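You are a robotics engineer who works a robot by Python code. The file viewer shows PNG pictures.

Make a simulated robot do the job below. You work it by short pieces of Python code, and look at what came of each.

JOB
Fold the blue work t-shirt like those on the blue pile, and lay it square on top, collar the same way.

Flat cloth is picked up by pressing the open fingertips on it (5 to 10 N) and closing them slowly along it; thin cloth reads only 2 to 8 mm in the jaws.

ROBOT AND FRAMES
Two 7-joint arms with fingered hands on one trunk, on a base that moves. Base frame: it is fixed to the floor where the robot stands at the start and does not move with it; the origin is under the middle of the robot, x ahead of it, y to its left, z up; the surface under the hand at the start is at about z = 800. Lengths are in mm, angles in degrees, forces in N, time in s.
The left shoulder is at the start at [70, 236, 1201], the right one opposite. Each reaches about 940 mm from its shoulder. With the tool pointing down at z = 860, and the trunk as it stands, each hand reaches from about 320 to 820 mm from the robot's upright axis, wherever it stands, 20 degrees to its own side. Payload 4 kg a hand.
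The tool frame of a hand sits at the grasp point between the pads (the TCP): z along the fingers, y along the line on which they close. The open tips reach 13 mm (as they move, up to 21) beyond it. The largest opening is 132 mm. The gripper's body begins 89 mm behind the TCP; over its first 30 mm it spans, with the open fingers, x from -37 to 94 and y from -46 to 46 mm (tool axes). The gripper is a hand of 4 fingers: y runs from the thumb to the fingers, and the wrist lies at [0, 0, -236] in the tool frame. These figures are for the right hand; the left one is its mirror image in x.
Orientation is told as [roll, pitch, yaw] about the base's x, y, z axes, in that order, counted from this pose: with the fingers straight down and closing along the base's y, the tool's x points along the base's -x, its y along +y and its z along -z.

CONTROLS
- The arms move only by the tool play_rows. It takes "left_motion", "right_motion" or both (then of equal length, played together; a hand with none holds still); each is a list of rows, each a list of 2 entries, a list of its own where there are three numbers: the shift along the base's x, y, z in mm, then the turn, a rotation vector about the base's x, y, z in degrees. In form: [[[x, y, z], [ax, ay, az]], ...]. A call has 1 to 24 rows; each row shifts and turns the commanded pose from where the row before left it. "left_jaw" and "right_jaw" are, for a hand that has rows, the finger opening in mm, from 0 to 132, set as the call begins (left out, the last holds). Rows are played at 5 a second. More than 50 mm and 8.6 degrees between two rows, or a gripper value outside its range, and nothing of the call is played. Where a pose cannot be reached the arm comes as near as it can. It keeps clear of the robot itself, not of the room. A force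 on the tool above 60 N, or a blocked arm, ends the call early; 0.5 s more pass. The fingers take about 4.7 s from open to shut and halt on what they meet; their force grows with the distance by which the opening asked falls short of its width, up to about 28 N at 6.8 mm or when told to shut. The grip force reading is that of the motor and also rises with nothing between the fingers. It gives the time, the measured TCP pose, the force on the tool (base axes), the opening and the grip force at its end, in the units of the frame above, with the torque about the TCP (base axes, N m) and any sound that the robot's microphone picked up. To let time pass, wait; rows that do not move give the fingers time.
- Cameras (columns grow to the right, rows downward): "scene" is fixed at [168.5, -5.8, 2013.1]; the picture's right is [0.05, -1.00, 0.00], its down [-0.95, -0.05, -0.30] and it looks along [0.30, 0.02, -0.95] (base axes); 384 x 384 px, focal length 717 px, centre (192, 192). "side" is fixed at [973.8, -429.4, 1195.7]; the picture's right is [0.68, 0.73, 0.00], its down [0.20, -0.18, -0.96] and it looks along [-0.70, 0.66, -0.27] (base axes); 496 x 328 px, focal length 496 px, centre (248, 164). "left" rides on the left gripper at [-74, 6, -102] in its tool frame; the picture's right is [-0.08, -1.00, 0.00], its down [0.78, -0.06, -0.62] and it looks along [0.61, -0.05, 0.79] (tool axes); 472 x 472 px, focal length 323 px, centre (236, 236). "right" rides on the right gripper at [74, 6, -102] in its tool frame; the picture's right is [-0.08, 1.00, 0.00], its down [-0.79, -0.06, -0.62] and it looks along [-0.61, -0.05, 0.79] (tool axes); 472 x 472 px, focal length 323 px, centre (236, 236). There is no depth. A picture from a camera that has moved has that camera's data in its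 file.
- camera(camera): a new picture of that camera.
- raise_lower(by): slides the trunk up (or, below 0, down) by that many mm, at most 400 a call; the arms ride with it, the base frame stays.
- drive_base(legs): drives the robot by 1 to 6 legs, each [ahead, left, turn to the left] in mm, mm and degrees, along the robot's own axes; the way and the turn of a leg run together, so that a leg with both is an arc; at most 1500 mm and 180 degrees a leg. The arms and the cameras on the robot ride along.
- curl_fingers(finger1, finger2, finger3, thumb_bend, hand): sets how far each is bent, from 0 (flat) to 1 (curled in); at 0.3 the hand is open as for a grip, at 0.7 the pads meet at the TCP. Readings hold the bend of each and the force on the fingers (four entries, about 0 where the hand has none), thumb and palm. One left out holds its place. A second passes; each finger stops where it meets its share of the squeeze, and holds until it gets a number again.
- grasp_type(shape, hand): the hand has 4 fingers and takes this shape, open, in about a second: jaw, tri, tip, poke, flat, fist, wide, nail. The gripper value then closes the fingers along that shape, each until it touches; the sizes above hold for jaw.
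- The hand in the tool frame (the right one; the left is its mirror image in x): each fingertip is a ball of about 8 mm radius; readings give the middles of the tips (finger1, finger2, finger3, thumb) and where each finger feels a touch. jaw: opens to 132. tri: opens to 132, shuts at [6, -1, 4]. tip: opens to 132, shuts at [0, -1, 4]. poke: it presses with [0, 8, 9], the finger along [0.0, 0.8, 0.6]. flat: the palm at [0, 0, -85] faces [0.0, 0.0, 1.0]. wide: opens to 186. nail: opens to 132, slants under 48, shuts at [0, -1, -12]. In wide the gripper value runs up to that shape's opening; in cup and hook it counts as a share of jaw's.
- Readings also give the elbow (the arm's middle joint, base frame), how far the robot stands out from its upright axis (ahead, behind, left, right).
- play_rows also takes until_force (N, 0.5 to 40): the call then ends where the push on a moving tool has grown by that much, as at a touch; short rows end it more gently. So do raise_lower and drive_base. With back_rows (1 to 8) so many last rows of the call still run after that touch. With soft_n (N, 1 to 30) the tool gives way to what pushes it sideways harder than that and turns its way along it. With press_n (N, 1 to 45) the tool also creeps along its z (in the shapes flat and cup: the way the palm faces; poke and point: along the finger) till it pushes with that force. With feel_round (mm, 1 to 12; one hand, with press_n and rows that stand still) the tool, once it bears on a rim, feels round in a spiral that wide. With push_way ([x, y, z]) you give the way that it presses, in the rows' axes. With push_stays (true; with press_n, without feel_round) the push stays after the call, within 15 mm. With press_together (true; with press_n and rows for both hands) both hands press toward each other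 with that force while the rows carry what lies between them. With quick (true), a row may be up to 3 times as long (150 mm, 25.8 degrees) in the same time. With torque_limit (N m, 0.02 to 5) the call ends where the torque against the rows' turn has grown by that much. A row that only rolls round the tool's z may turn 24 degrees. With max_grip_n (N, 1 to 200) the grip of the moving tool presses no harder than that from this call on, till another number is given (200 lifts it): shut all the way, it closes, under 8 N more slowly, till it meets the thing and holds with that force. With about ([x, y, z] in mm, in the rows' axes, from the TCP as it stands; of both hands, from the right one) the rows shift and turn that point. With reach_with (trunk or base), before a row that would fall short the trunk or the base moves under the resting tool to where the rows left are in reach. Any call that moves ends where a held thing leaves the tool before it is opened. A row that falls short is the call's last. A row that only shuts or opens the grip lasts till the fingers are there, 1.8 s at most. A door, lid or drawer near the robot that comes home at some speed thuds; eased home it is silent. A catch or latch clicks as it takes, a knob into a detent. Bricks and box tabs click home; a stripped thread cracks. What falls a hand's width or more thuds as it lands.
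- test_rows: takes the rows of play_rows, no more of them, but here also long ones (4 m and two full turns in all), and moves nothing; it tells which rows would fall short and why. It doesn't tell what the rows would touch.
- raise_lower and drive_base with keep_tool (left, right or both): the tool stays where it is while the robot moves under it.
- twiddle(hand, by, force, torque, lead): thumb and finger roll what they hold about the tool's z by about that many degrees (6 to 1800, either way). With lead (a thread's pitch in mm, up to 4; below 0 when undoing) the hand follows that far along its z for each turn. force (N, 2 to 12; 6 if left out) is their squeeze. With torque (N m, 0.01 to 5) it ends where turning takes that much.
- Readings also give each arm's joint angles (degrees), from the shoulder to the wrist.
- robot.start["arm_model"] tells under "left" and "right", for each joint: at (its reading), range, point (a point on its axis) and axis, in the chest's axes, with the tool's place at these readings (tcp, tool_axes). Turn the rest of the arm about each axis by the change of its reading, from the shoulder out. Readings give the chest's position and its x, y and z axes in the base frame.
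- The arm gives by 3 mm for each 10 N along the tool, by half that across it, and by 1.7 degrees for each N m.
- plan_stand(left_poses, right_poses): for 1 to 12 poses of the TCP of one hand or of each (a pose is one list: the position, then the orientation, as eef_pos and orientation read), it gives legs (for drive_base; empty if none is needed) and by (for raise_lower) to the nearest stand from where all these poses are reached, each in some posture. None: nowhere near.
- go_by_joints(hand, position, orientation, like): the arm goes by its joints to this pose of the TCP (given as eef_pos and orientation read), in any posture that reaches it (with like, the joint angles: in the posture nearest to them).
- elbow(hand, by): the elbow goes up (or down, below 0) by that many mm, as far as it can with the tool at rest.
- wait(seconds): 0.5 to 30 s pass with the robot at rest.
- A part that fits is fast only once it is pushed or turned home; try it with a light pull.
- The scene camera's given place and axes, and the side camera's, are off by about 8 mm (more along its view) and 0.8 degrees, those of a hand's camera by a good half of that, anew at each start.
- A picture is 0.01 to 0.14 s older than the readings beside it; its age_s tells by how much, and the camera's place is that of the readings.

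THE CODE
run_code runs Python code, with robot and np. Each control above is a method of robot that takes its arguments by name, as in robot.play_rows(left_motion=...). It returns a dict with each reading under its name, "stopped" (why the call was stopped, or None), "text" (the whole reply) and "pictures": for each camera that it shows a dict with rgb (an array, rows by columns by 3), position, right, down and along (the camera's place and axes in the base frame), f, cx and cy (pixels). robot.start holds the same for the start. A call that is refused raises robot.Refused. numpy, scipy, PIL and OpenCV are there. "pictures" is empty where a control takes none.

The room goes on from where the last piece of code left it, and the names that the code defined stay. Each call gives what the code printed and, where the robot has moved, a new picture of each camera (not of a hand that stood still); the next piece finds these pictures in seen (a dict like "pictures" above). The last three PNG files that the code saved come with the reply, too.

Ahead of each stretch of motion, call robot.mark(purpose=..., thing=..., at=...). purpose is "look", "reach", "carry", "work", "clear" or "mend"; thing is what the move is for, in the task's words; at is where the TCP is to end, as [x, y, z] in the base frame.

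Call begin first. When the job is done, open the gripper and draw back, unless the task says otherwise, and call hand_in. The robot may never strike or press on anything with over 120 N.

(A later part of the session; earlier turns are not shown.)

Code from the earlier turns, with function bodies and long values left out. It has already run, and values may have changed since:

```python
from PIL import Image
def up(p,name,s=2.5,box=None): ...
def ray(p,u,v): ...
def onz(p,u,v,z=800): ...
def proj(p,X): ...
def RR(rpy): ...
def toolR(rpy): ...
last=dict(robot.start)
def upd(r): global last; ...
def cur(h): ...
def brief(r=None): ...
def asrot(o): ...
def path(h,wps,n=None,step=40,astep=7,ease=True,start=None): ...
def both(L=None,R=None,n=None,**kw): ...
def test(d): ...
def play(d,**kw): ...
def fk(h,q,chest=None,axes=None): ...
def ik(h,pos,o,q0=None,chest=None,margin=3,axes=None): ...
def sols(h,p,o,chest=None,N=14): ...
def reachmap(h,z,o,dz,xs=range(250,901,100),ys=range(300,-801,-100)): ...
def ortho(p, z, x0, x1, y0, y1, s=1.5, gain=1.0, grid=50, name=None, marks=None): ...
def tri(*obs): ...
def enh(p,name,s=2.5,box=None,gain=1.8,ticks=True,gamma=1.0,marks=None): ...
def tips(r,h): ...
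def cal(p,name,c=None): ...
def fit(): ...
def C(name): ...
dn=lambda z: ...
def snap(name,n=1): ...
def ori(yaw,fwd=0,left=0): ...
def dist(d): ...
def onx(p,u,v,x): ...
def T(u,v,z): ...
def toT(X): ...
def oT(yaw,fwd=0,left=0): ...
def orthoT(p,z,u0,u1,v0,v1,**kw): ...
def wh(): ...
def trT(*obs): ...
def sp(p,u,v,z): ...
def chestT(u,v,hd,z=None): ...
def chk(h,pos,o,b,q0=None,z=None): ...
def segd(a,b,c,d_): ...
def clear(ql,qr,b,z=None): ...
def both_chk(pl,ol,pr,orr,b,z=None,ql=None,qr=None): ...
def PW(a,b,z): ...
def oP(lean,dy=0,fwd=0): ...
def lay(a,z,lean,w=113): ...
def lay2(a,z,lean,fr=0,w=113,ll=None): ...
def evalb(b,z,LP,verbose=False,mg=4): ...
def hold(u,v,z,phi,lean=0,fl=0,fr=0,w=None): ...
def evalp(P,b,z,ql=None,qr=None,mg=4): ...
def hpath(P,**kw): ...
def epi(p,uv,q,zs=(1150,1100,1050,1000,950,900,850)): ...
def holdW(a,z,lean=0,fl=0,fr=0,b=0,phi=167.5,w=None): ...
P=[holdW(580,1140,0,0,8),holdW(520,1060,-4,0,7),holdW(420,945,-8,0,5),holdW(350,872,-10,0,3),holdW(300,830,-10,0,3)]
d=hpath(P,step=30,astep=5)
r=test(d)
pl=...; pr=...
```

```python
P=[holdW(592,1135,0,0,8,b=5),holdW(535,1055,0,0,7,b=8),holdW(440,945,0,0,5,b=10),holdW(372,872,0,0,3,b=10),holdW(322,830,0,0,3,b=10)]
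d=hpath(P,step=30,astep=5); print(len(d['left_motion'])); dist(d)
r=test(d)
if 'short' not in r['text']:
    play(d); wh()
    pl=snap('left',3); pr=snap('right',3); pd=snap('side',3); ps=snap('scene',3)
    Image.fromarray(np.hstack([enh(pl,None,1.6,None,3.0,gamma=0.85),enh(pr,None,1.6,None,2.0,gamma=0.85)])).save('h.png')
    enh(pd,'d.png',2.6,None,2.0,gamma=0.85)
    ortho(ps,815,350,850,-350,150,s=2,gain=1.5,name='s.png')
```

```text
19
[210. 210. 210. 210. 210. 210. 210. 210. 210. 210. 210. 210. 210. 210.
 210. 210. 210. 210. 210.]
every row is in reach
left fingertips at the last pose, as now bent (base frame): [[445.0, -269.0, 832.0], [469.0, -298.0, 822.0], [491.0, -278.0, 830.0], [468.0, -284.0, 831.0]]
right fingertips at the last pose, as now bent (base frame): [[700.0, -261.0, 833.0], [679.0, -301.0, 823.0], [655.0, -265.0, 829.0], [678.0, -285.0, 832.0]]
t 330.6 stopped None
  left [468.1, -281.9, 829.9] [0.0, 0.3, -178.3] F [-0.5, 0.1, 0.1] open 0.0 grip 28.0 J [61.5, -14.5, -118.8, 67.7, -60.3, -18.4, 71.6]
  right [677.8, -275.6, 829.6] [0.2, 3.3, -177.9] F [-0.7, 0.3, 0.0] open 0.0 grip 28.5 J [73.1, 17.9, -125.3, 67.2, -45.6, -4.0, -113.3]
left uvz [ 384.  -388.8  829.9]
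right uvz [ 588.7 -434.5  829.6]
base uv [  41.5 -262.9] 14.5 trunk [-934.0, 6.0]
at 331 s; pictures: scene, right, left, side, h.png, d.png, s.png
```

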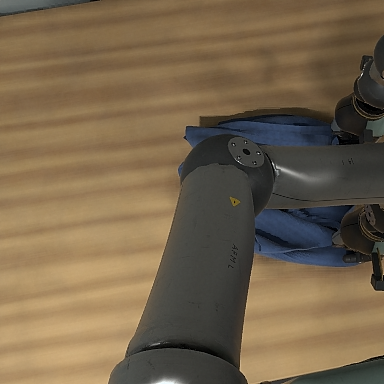

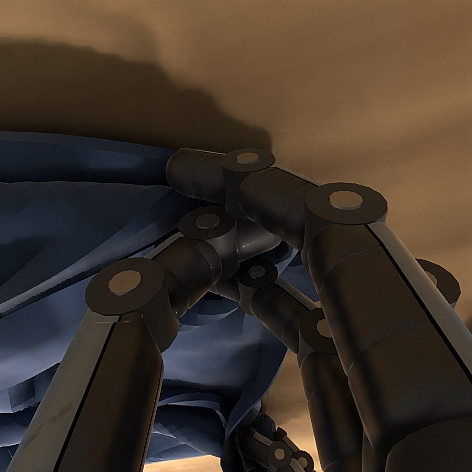

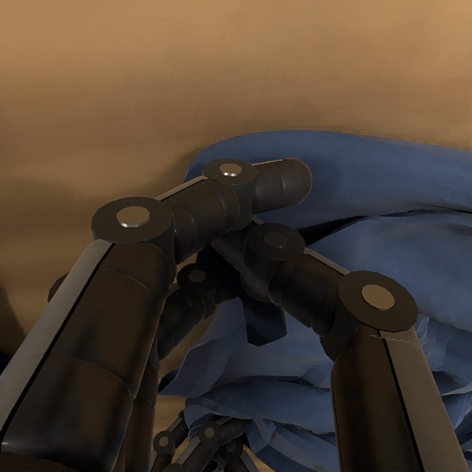

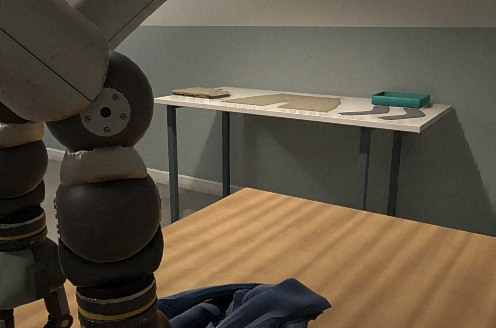

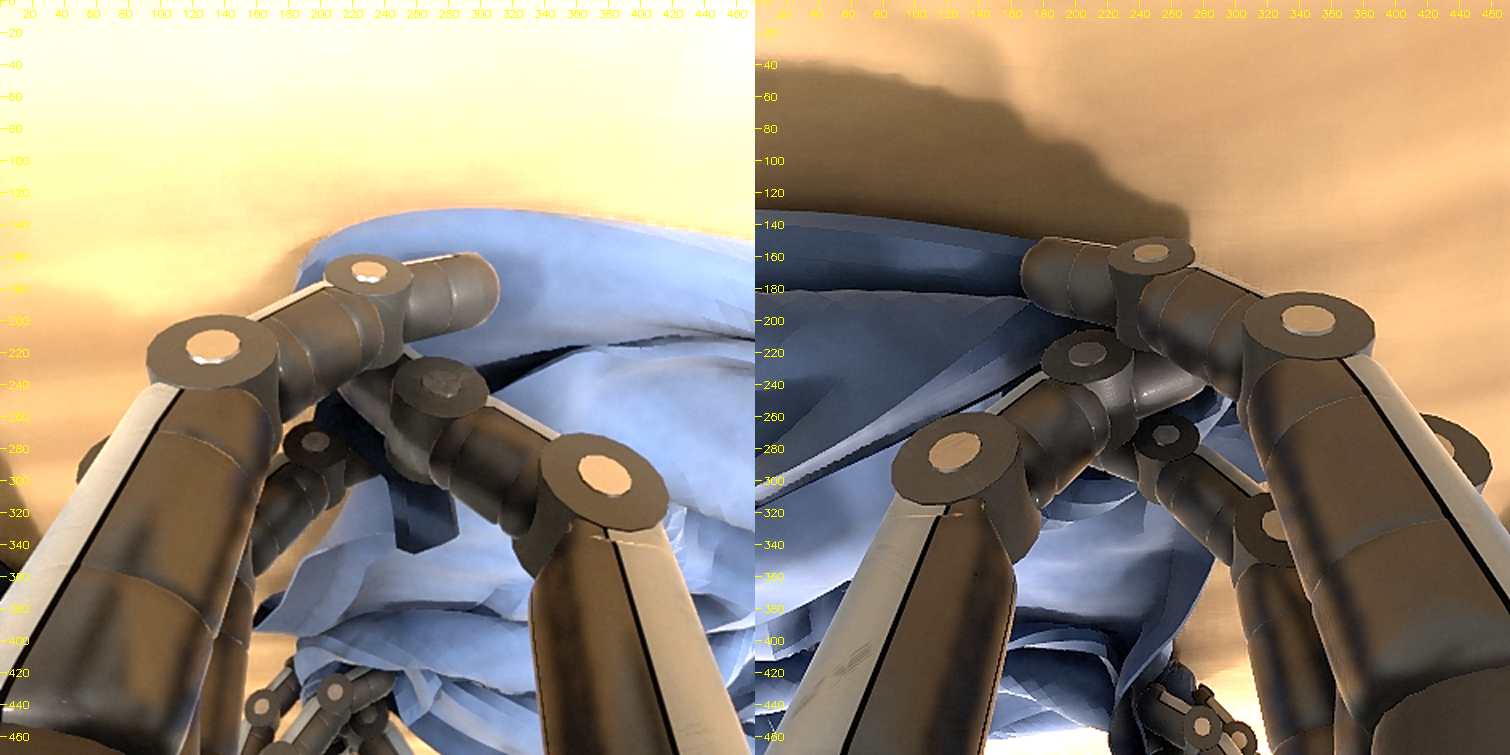

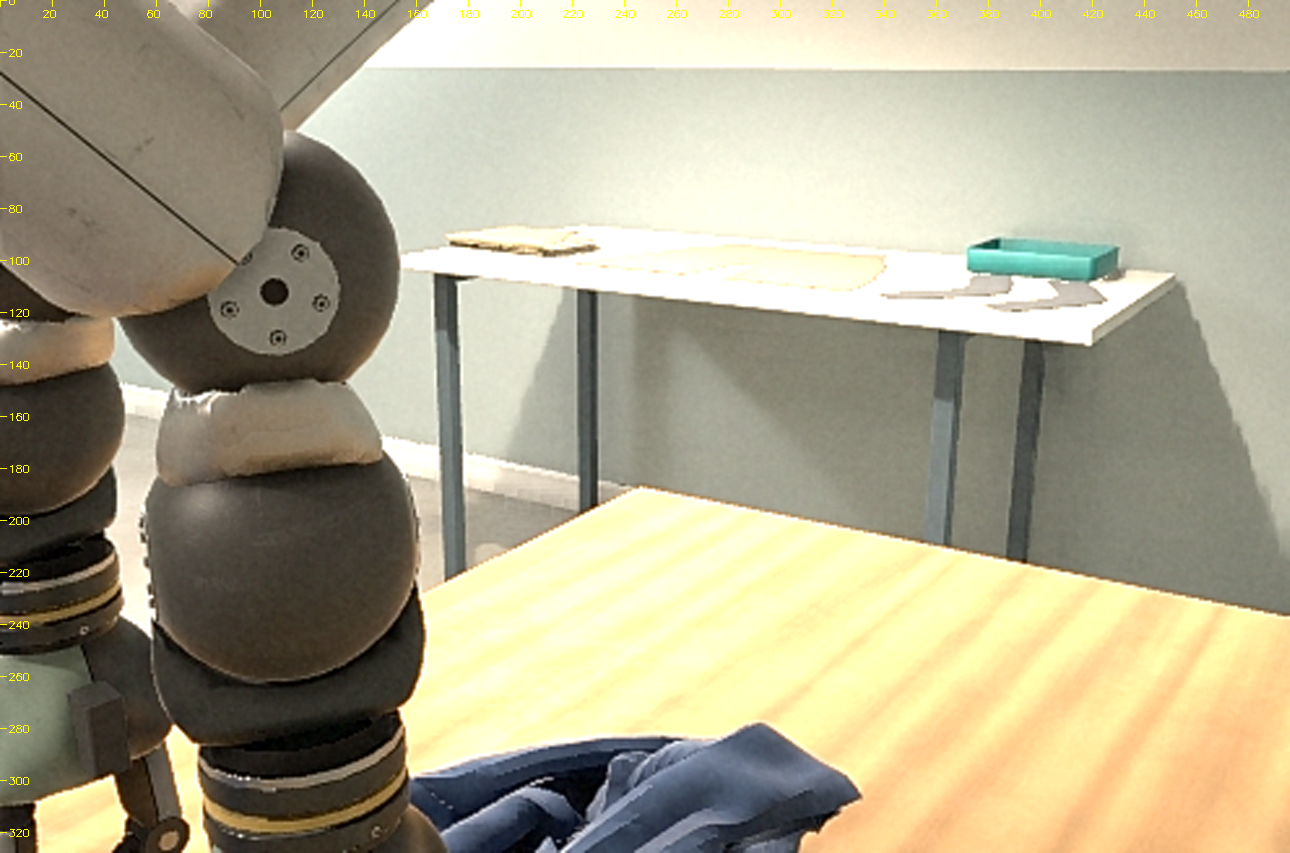

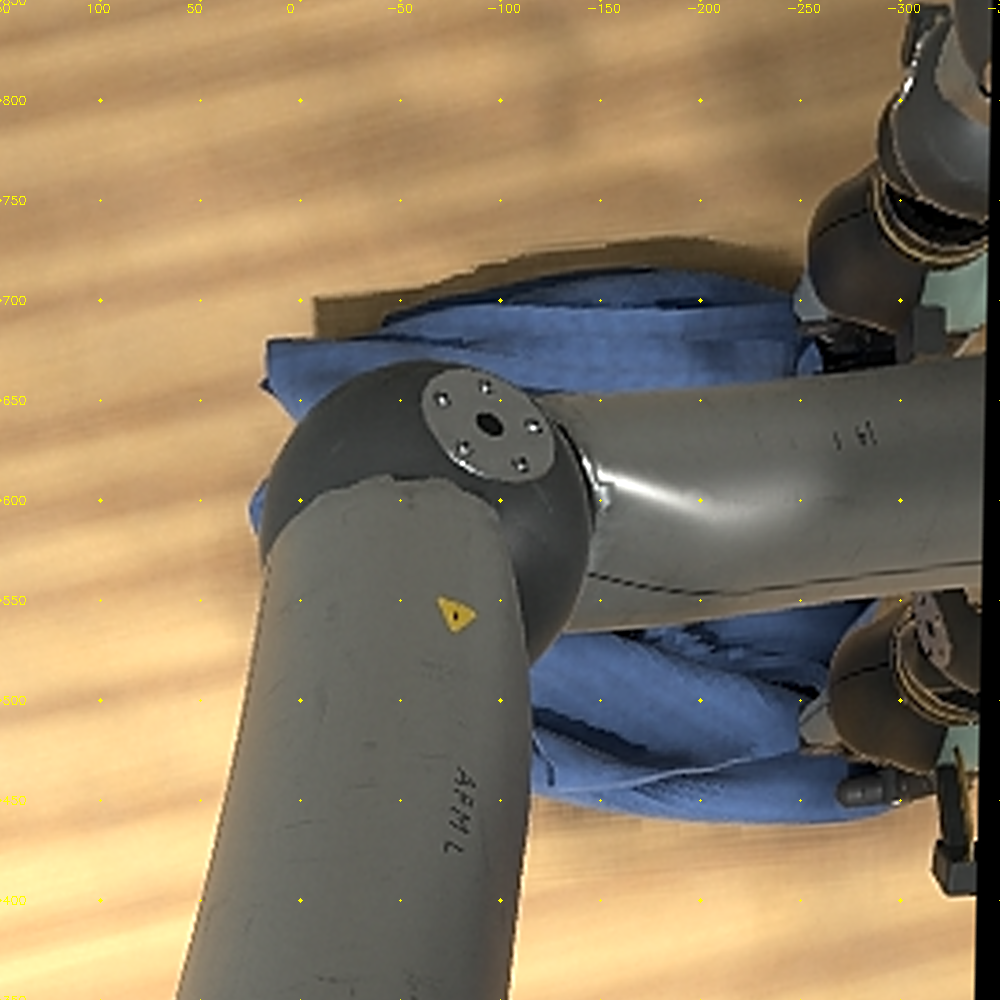

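```python
robot.mark(purpose="mend", thing="blue work t-shirt (loose hem corner)", at=[440,40,1020])
p0,o0=cur('left')
d=both(L=[(p0+[-2,-13,1],None)],n=7,ease=False)
play(d,left_jaw=38)
d=both(L=[(p0+[-4,-16,55],None),(np.array([450,-200,970.]),None),(np.array([440,40,1020.]),ori(180,5,0))],step=42)
r=test(d)
if 'short' not in r['text']:
    play(d,left_jaw=90); wh()
    pl=snap('left',6); pr=snap('right',3); pd=snap('side',3); ps=snap('scene',3)
    enh(pl,'l.png',2.2,None,2.8,gamma=0.9)
    ortho(ps,825,350,850,-350,150,s=2,gain=1.5,name='s.png')
```

```text
t 332.5 stopped None
  left [465.8, -294.9, 830.8] [-0.1, 0.3, -178.3] F [-0.5, 0.3, 0.5] open 38.6 grip 0.1 J [59.0, -15.4, -115.7, 65.3, -62.4, -20.8, 69.6]
  right [677.9, -275.2, 829.8] [0.2, 3.3, -177.9] F [-0.6, 0.2, -0.3] open 0.0 grip 28.0 J [73.1, 17.9, -125.3, 67.1, -45.6, -3.9, -113.3]
every row is in reach
left fingertips at the last pose, as now bent (base frame): [[418.0, 13.0, 1013.0], [441.0, 13.0, 1015.0], [464.0, 14.0, 1017.0], [440.0, 68.0, 1017.0]]
t 336.1 stopped None
  left [439.9, 40.3, 1020.5] [0.0, 4.8, -179.8] F [-0.5, 0.4, 0.4] open 87.8 grip 0.1 J [91.1, 44.0, -117.7, 125.8, -64.9, -19.2, 63.5]
  right [677.7, -273.8, 830.0] [0.3, 3.3, -177.9] F [-0.5, 0.4, -0.2] open 0.0 grip 28.6 J [72.9, 17.8, -125.4, 66.8, -45.5, -3.9, -113.4]
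left uvz [ 436.2  -69.6 1020.5]
right uvz [ 589.1 -432.7  830. ]
base uv [  41.5 -262.9] 14.5 trunk [-934.0, 6.0]
at 336 s; pictures: scene, left, side, l.png, s.png
```

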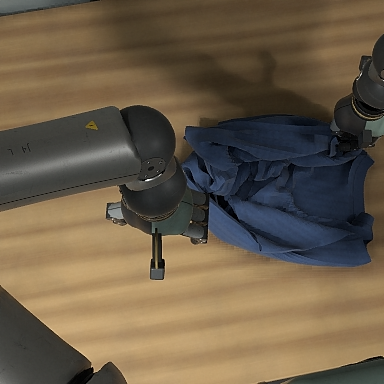

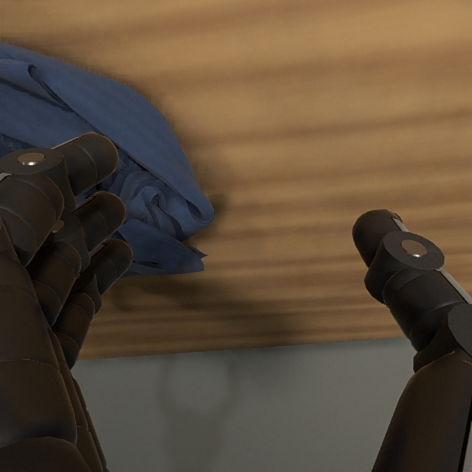

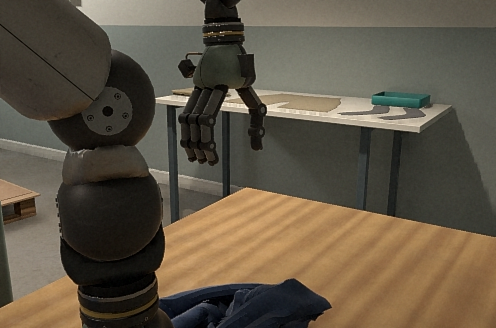

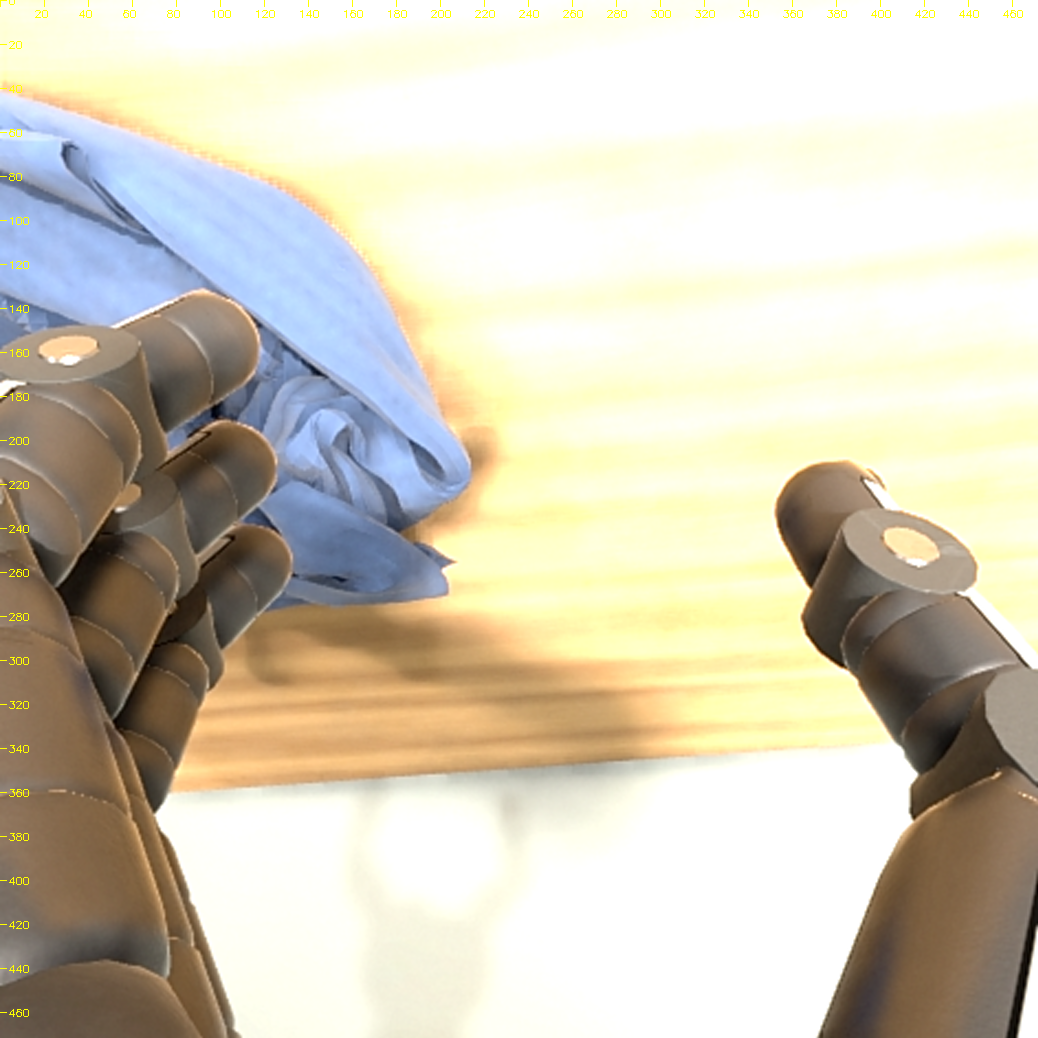

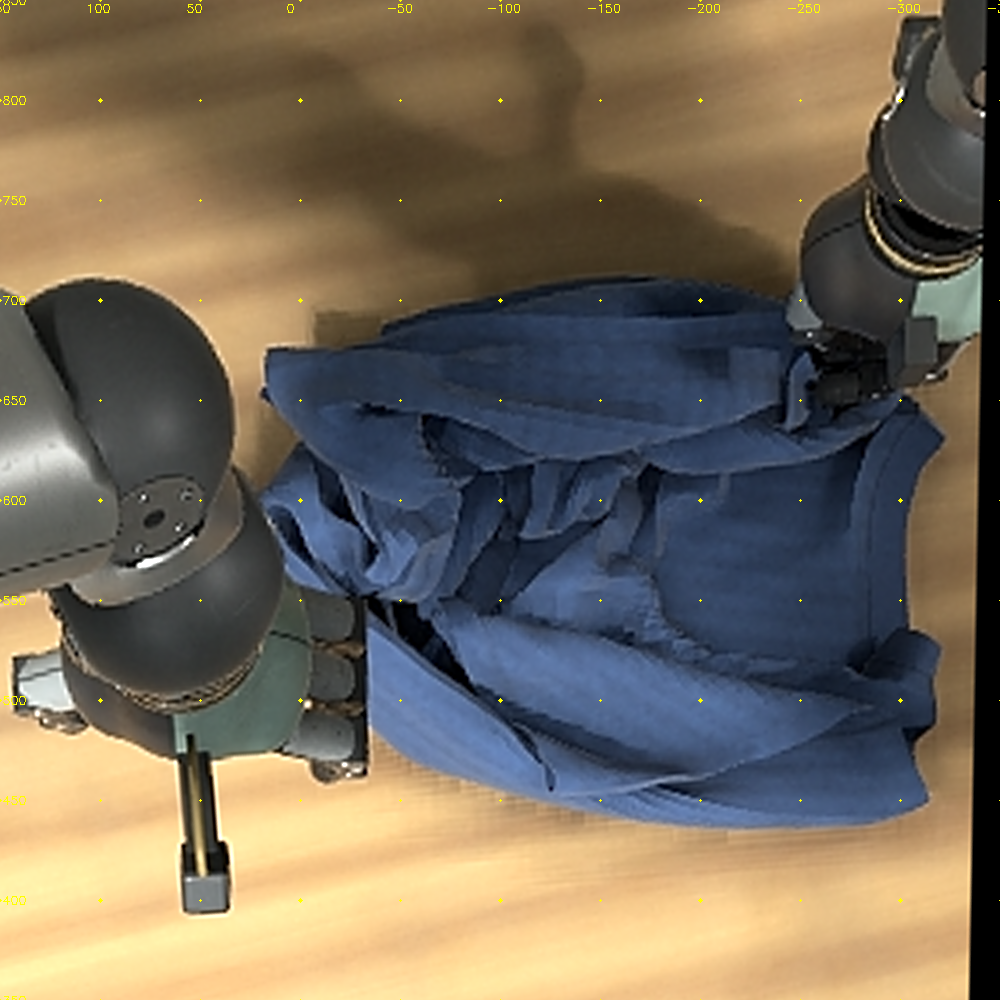

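```python
ps=snap('scene',16); pd=snap('side',10); pl=snap('left',10); pr=snap('right',10)
enh(ps,'s.png',6,(170,105,384,280),2.0,gamma=0.9)
enh(pd,'d.png',7,(150,262,345,328),2.6,gamma=0.9)
Image.fromarray(np.hstack([enh(pl,None,3.5,(0,30,240,300),2.2),enh(pr,None,3.5,(0,202,200,472),2.4)])).save('h.png')
```

```text
at 336 s; pictures: s.png, d.png, h.png
```

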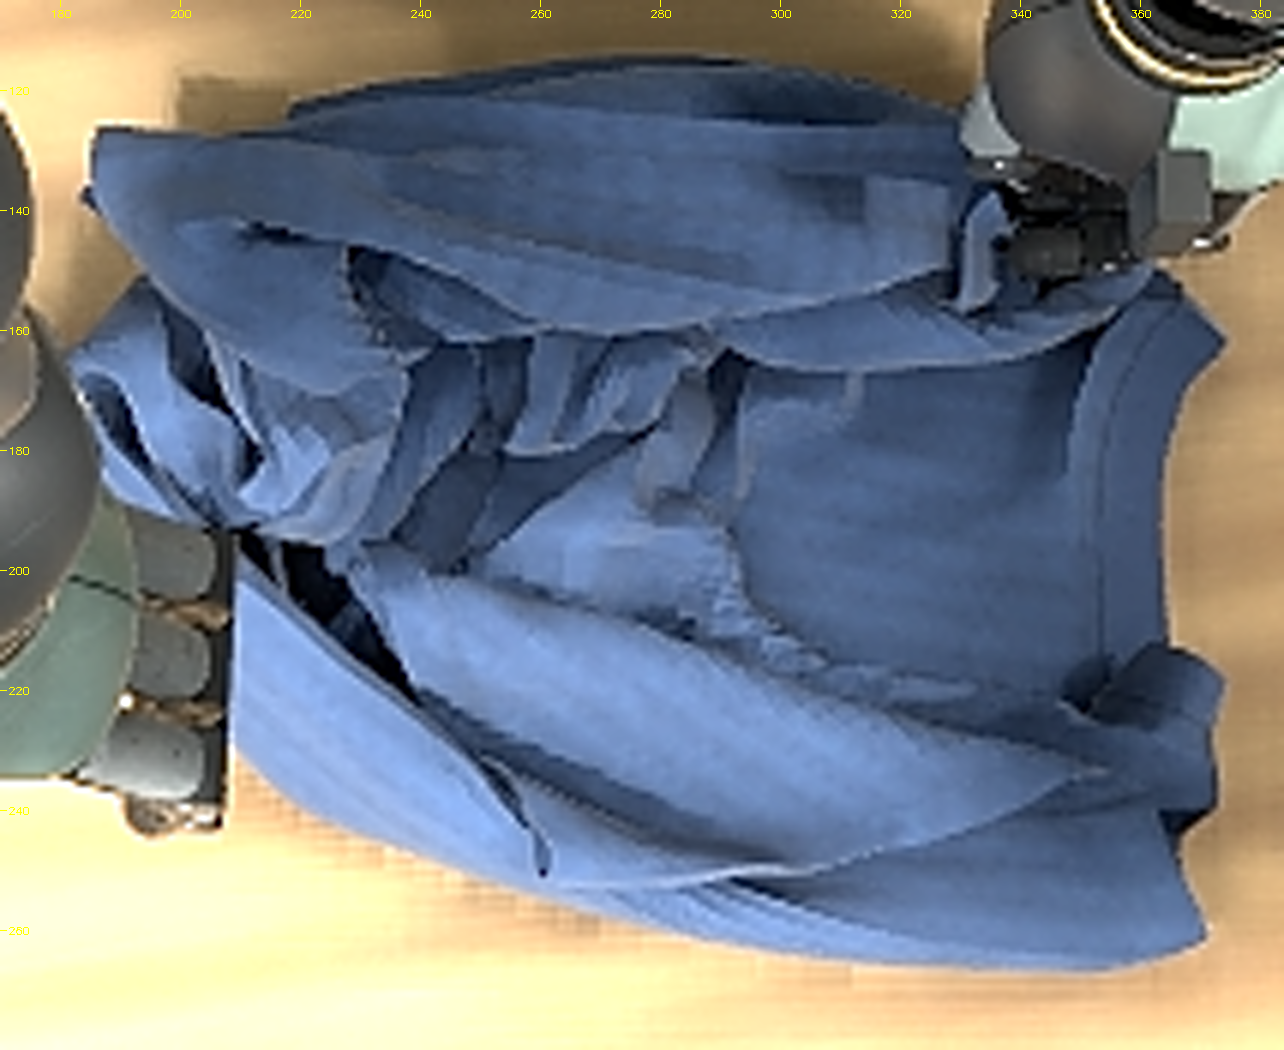

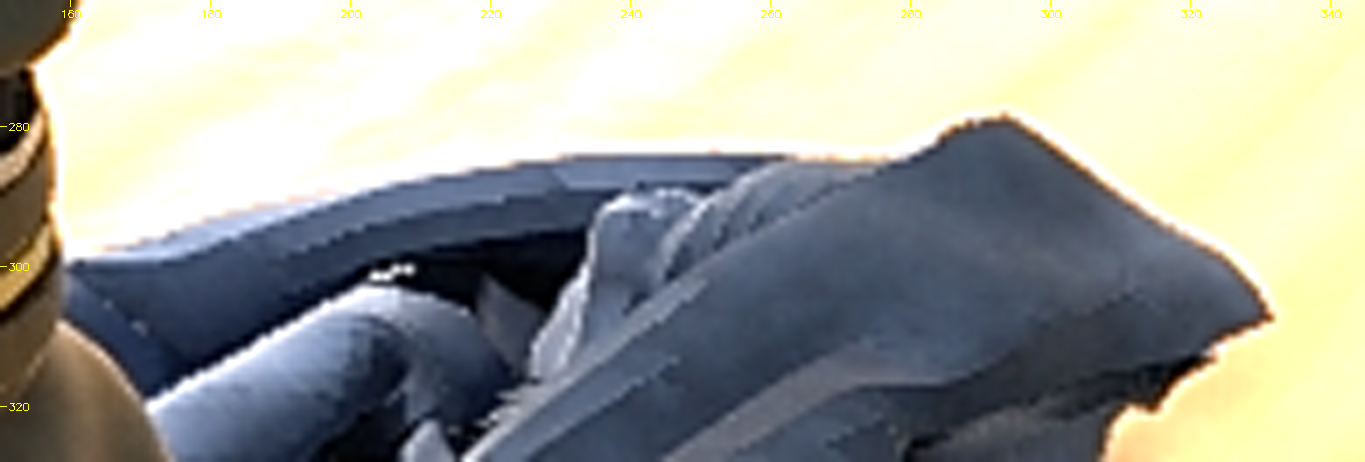

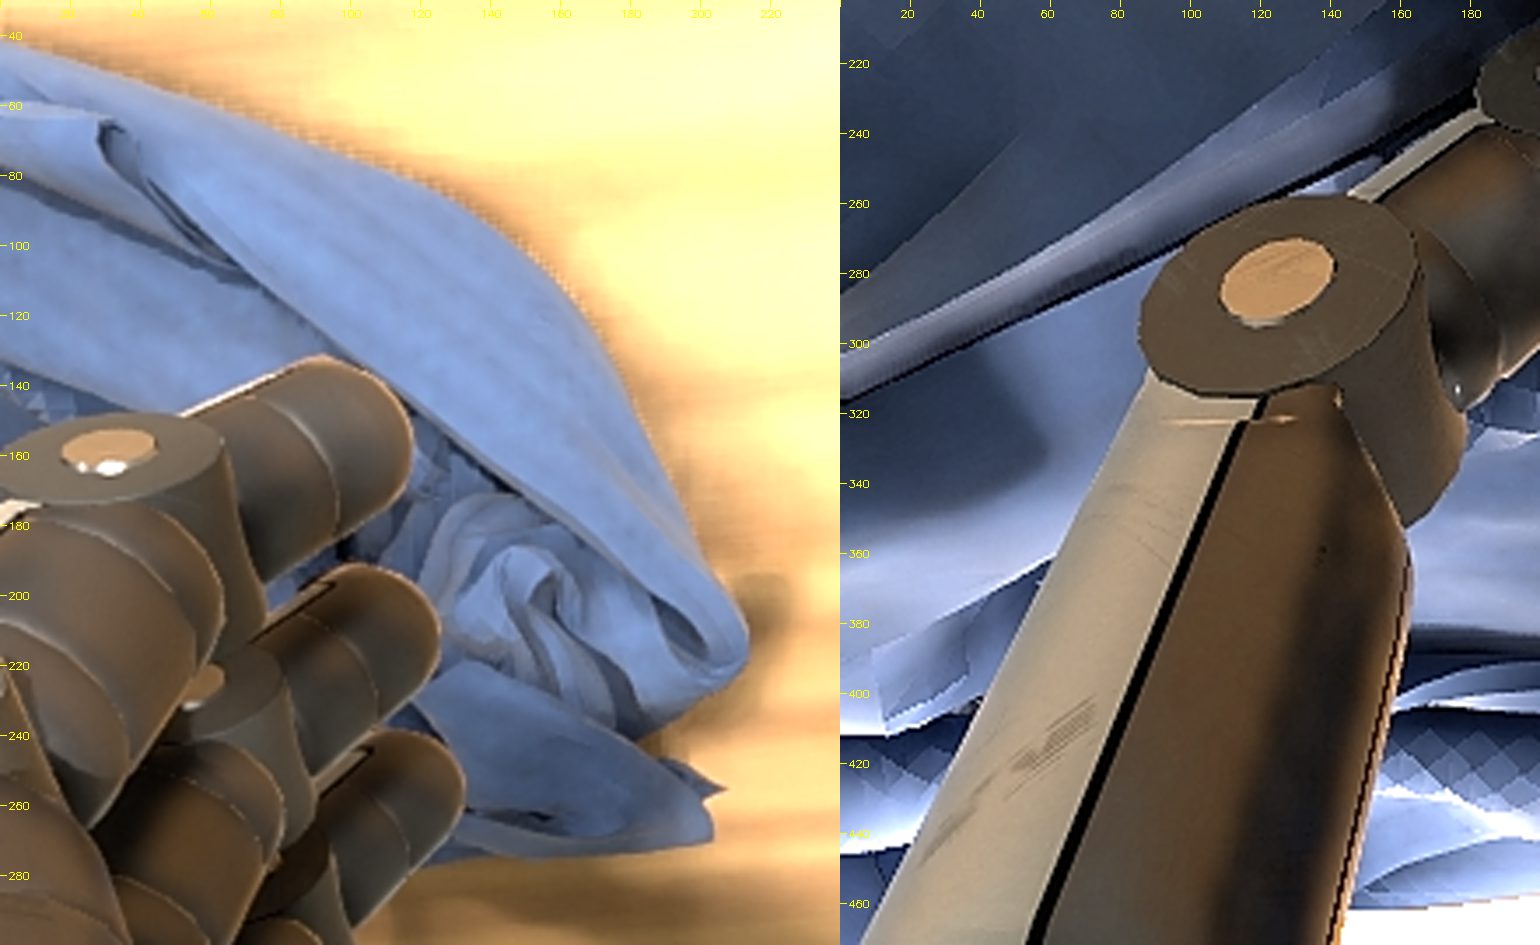

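```python
print(tri((ps,186.5,126.5),(pl,203,270),(pd,331,307)))
print(tri((ps,184,138),(pl,207,255)))
print('bulge',tri((ps,182,166),(pl,213,212)))
print('peak',[np.round(proj(ps,onz(pd,293,279,z))).tolist() for z in (830,850,870,890)],[onz(pd,293,279,z).round(0).tolist() for z in (830,850,870,890)])
print('pleat',tri((ps,260.5,250.5),(pl,29,65)))
enh(pl,'l.png',8,(110,190,230,290),2.8)
```

```text
(array([656.3,  16. , 861.9]), [3.1, 2.8, 1.4])
(array([645.3,  19.4, 843.4]), [0.8, 0.8])
bulge (array([605.6,  21.6, 808.5]), [2.3, 2.3])
peak [[144.0, 196.0], [161.0, 181.0], [178.0, 165.0], [195.0, 148.0]] [[537.0, 80.0, 830.0], [561.0, 53.0, 850.0], [585.0, 25.0, 870.0], [609.0, -3.0, 890.0]]
pleat (array([ 449.4, -124.1,  839.7]), [2.8, 2.8])
at 336 s; pictures: l.png
```

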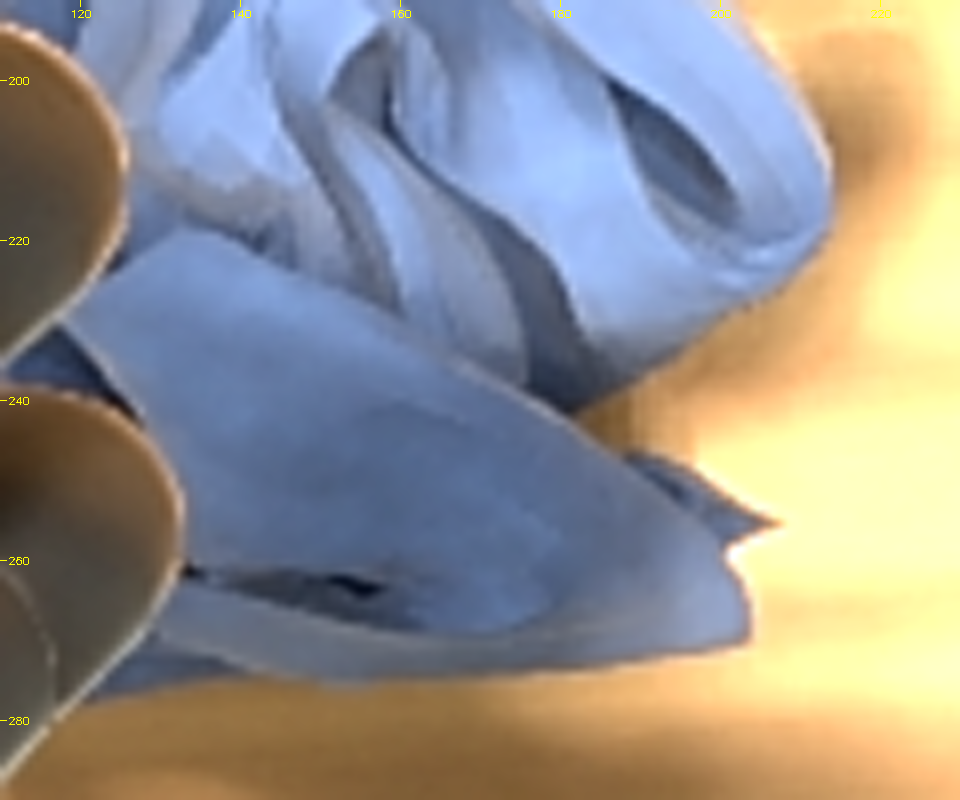

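```python
robot.mark(purpose="mend", thing="blue work t-shirt (take the loose hem corner)", at=[644,0,860])
p0,o0=cur('right')
oL=ori(180,0,-48)
d=both(L=[(np.array([540,85,985.]),ori(180,3,-22)),(np.array([630,70,925.]),ori(180,0,-45)),(np.array([644,48,902.]),oL)],n=15,step=40)
dr=[[[0,-1.5,0.3],[0,0,0]]]*7+path('right',[(p0+[0,-10,45],None),(p0+[5,25,95],None)],n=8,start=(p0+[0,-10.5,2],o0))
d['right_motion']=dr
r=test(d)
if 'short' not in r['text']:
    play(d,left_jaw=72,right_jaw=70); wh()
    ps=snap('scene',10); pd=snap('side',6); pl=snap('left',6); pr=snap('right',6)
    enh(ps,'s.png',5,(150,95,384,280),2.0,gamma=0.9)
    Image.fromarray(np.hstack([enh(pl,None,1.7,None,2.6,marks=[(656,16,862),(645,19,843),(644,0,860)]),enh(pr,None,1.7,None,2.0)])).save('h.png')
    enh(pd,'d.png',4,(100,170,420,328),2.2,gamma=0.9)
```

```text
every row is in reach
left fingertips at the last pose, as now bent (base frame): [[621.0, 9.0, 938.0], [644.0, 9.0, 938.0], [667.0, 9.0, 938.0], [644.0, 81.0, 859.0]]
right fingertips at the last pose, as now bent (base frame): [[705.0, -236.0, 928.0], [684.0, -277.0, 918.0], [659.0, -240.0, 924.0], [683.0, -261.0, 928.0]]
t 340.3 stopped None
  left [643.5, 48.6, 902.0] [48.2, -0.1, -179.8] F [-0.6, 0.5, 0.9] open 72.6 grip 0.0 J [64.3, 15.2, -121.9, 23.1, -31.0, 68.0, 22.7]
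  right [682.8, -249.8, 924.9] [0.2, 3.2, -178.0] F [-0.3, 0.2, -1.0] open 71.1 grip 0.0 J [81.1, 21.7, -117.2, 78.6, -57.5, -5.7, -109.2]
left uvz [ 635.6 -111.8  902. ]
right uvz [ 599.9 -410.7  924.9]
base uv [  41.5 -262.9] 14.5 trunk [-934.0, 6.0]
at 340 s; pictures: scene, right, left, side, s.png, h.png, d.png
```

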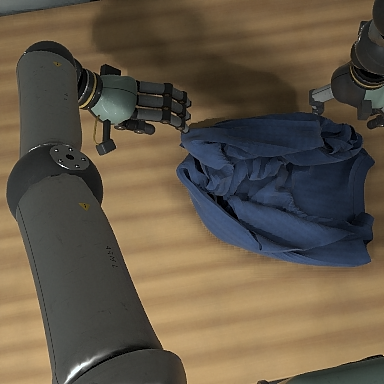

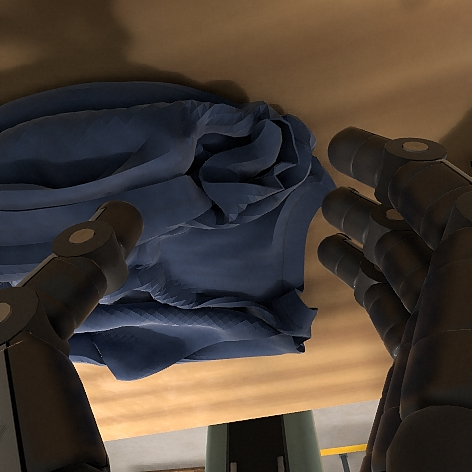

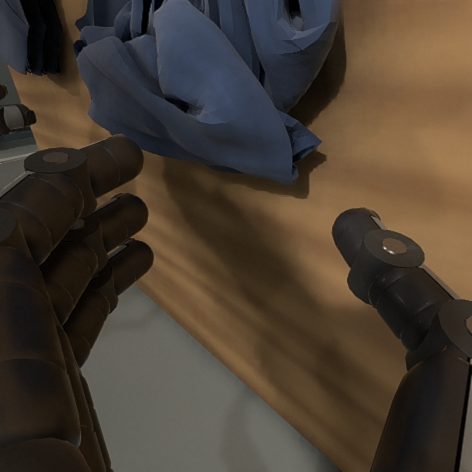

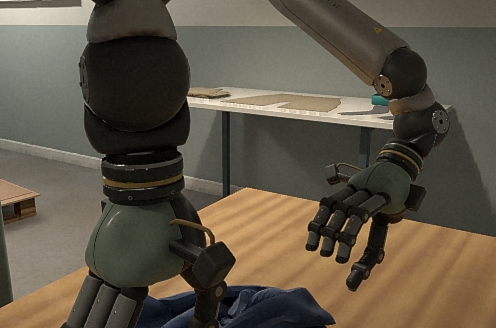

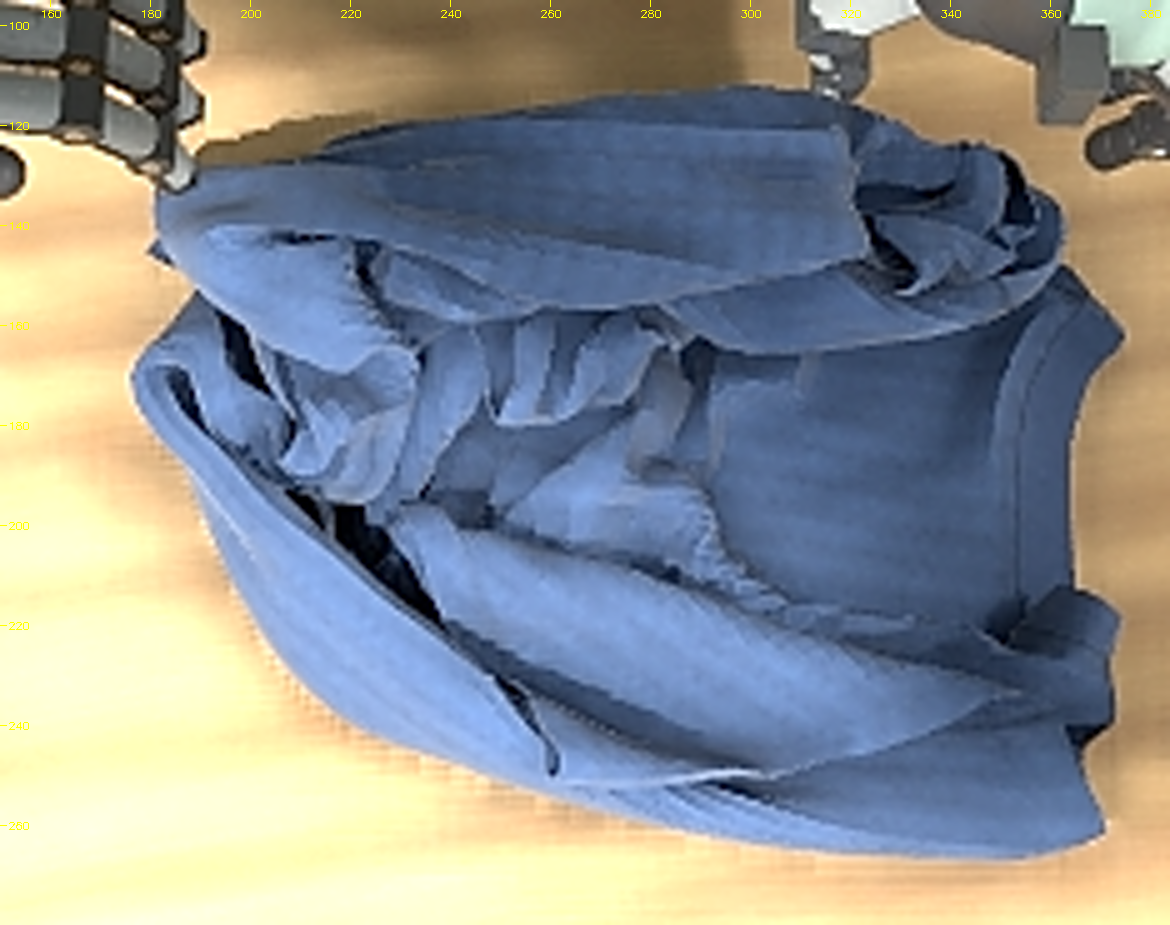

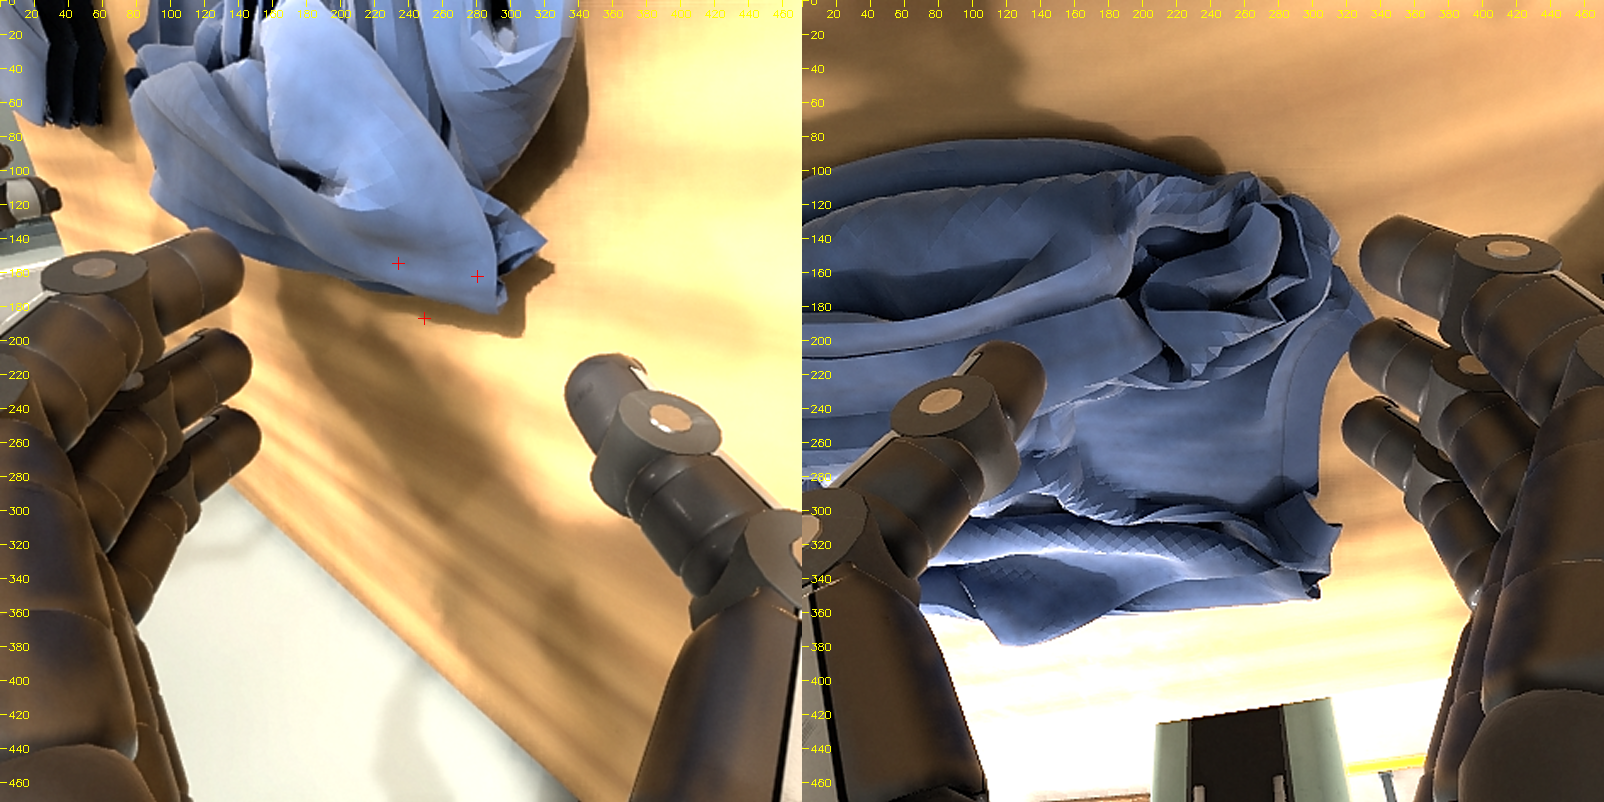

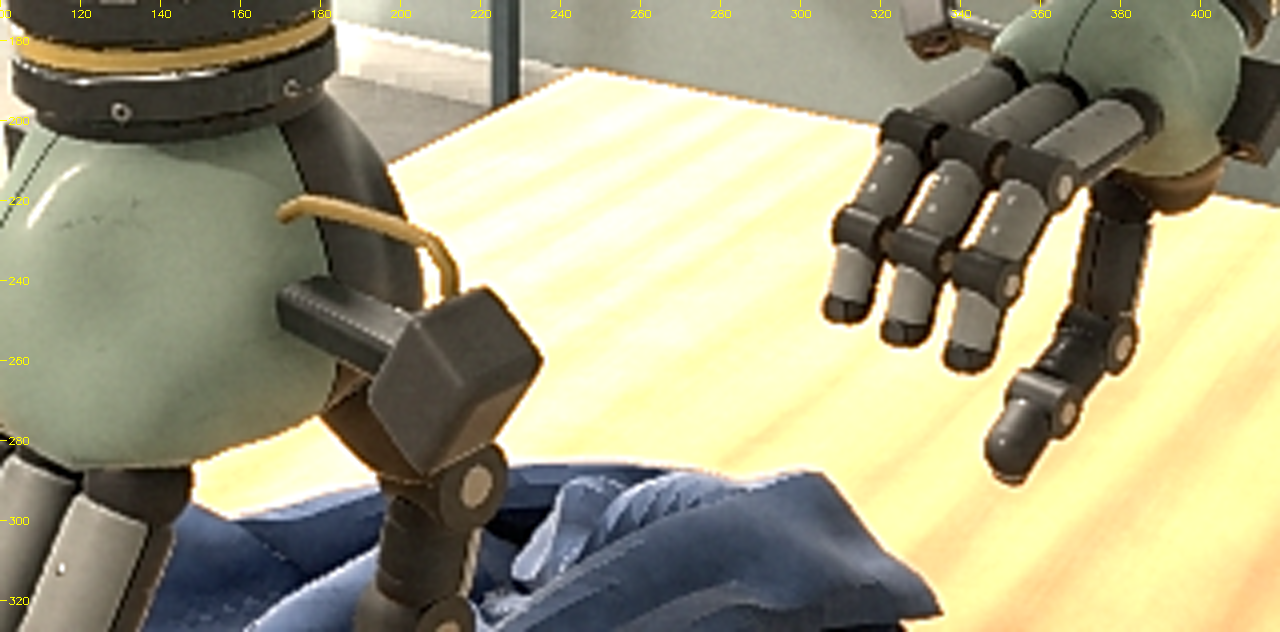

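```python
print('corner',tri((pl,293,183),(pd,335,323)),tri((pl,293,183),(ps,182,131),(pd,335,323)))
print('spur',tri((pl,321,141),(ps,179.5,145)))
print('peak',[(np.round(proj(ps,onz(pd,303,288,z))).tolist(),np.round(proj(pl,onz(pd,303,288,z))).tolist(),onz(pd,303,288,z).round(0).tolist()) for z in (850,860,870,880)])
```

```text
corner (array([656.3,  25.2, 836.7]), [0.3, 0.3]) (array([658.2,  23.8, 837.4]), [2.1, 2.5, 1.2])
spur (array([637.5,  26.1, 821. ]), [2.6, 2.6])
peak [([167.0, 167.0], [343.0, 50.0], [587.0, 44.0, 850.0]), ([176.0, 159.0], [292.0, 77.0], [598.0, 30.0, 860.0]), ([184.0, 151.0], [249.0, 99.0], [610.0, 16.0, 870.0]), ([192.0, 144.0], [210.0, 120.0], [621.0, 3.0, 880.0])]
at 340 s; pictures: none, as the robot has not moved
```

```python
d=both(L=[(np.array([644,32,856.]),None),(np.array([644,0,848.]),None)],step=16)
r=test(d)
if 'short' not in r['text']:
    play(d)
    pl=snap('left',4); a=enh(pl,None,1.7,None,2.6)
    play({'left_motion':[[[0,0.3,-0.5],[0,0,0]]]*13},left_jaw=0)
    print(last['left_fingertips'])
    ps=snap('scene',6); pd=snap('side',4); pl=snap('left',4)
    Image.fromarray(np.hstack([a,enh(pl,None,1.7,None,2.6)])).save('h.png')
    enh(pd,'d.png',4,(100,170,420,328),2.2,gamma=0.9)
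```

```text
left hand would fall short: row 3, 4 (row 3: the arm is stretched; short by 7.0 mm and 0.0 degrees; the last pose is in reach with the trunk moved by -100.0 mm; with reach_with the robot looks for a place from which the rows are in reach)
left fingertips at the last pose, as now bent (base frame): [[622.0, -33.0, 877.0], [645.0, -33.0, 877.0], [668.0, -33.0, 877.0], [645.0, 28.0, 811.0]]
at 340 s; pictures: scene, side
```

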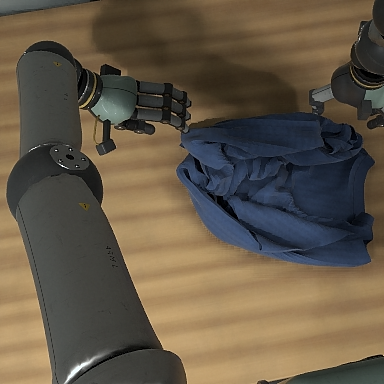

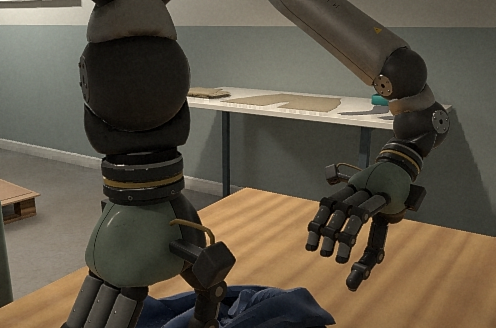

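```python
r=upd(robot.raise_lower(by=-140,keep_tool='both')); brief(r)
d=both(L=[(np.array([644,32,856.]),oL),(np.array([644,0,848.]),None)],step=16)
r=test(d)
if 'short' not in r['text']:
    play(d)
    pl=snap('left',4); a=enh(pl,None,1.7,None,2.6)
    play({'left_motion':[[[0,0.3,-0.5],[0,0,0]]]*13},left_jaw=0)
    print(last['left_fingertips'])
    ps=snap('scene',6); pd=snap('side',4); pl=snap('left',4)
    Image.fromarray(np.hstack([a,enh(pl,None,1.7,None,2.6)])).save('h.png')
    enh(pd,'d.png',4,(100,170,420,328),2.2,gamma=0.9)
```

```text
t 342.9 stopped None
  left [642.7, 48.1, 903.2] [48.1, -0.1, -179.8] F [-0.7, 0.4, 0.8] open 72.6 grip 0.0 J [80.2, 33.7, -109.0, 58.7, -48.9, 51.4, 21.4]
  right [682.4, -249.9, 925.4] [0.1, 3.1, -178.1] F [-0.5, 0.3, -0.8] open 71.1 grip 0.0 J [94.7, 27.4, -111.1, 92.5, -70.1, 0.0, -102.3]
every row is in reach
left fingertips at the last pose, as now bent (base frame): [[622.0, -33.0, 876.0], [645.0, -33.0, 876.0], [668.0, -33.0, 876.0], [646.0, 28.0, 810.0]]
t 345.6 stopped None
  left [645.4, 0.1, 846.4] [48.2, -0.1, -179.8] F [-0.6, 0.3, 0.7] open 72.6 grip 0.1 J [73.2, 28.0, -106.8, 54.6, -44.8, 47.5, 22.3]
  right [682.4, -249.9, 924.7] [0.1, 3.1, -178.1] F [-0.5, 0.1, -0.8] open 71.1 grip 0.1 J [94.6, 27.3, -111.2, 92.4, -70.1, 0.0, -102.4]
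t 351.4 stopped None
  left [645.6, 4.2, 840.6] [48.2, -0.1, -179.8] F [-0.5, 0.6, 0.8] open 0.0 grip 28.3 J [72.8, 27.4, -107.5, 53.0, -44.4, 48.4, 21.7]
  right [682.4, -250.0, 924.7] [0.1, 3.1, -178.1] F [-0.7, 0.1, -0.8] open 71.1 grip 0.1 J [94.6, 27.3, -111.2, 92.4, -70.1, 0.0, -102.4]
[[-22.7, -11.1, -1.3], [0.2, 12.9, 8.1], [23.3, -11.5, -1.6], [-0.1, -1.1, 1.1]]
at 351 s; pictures: scene, left, side, h.png, d.png
```

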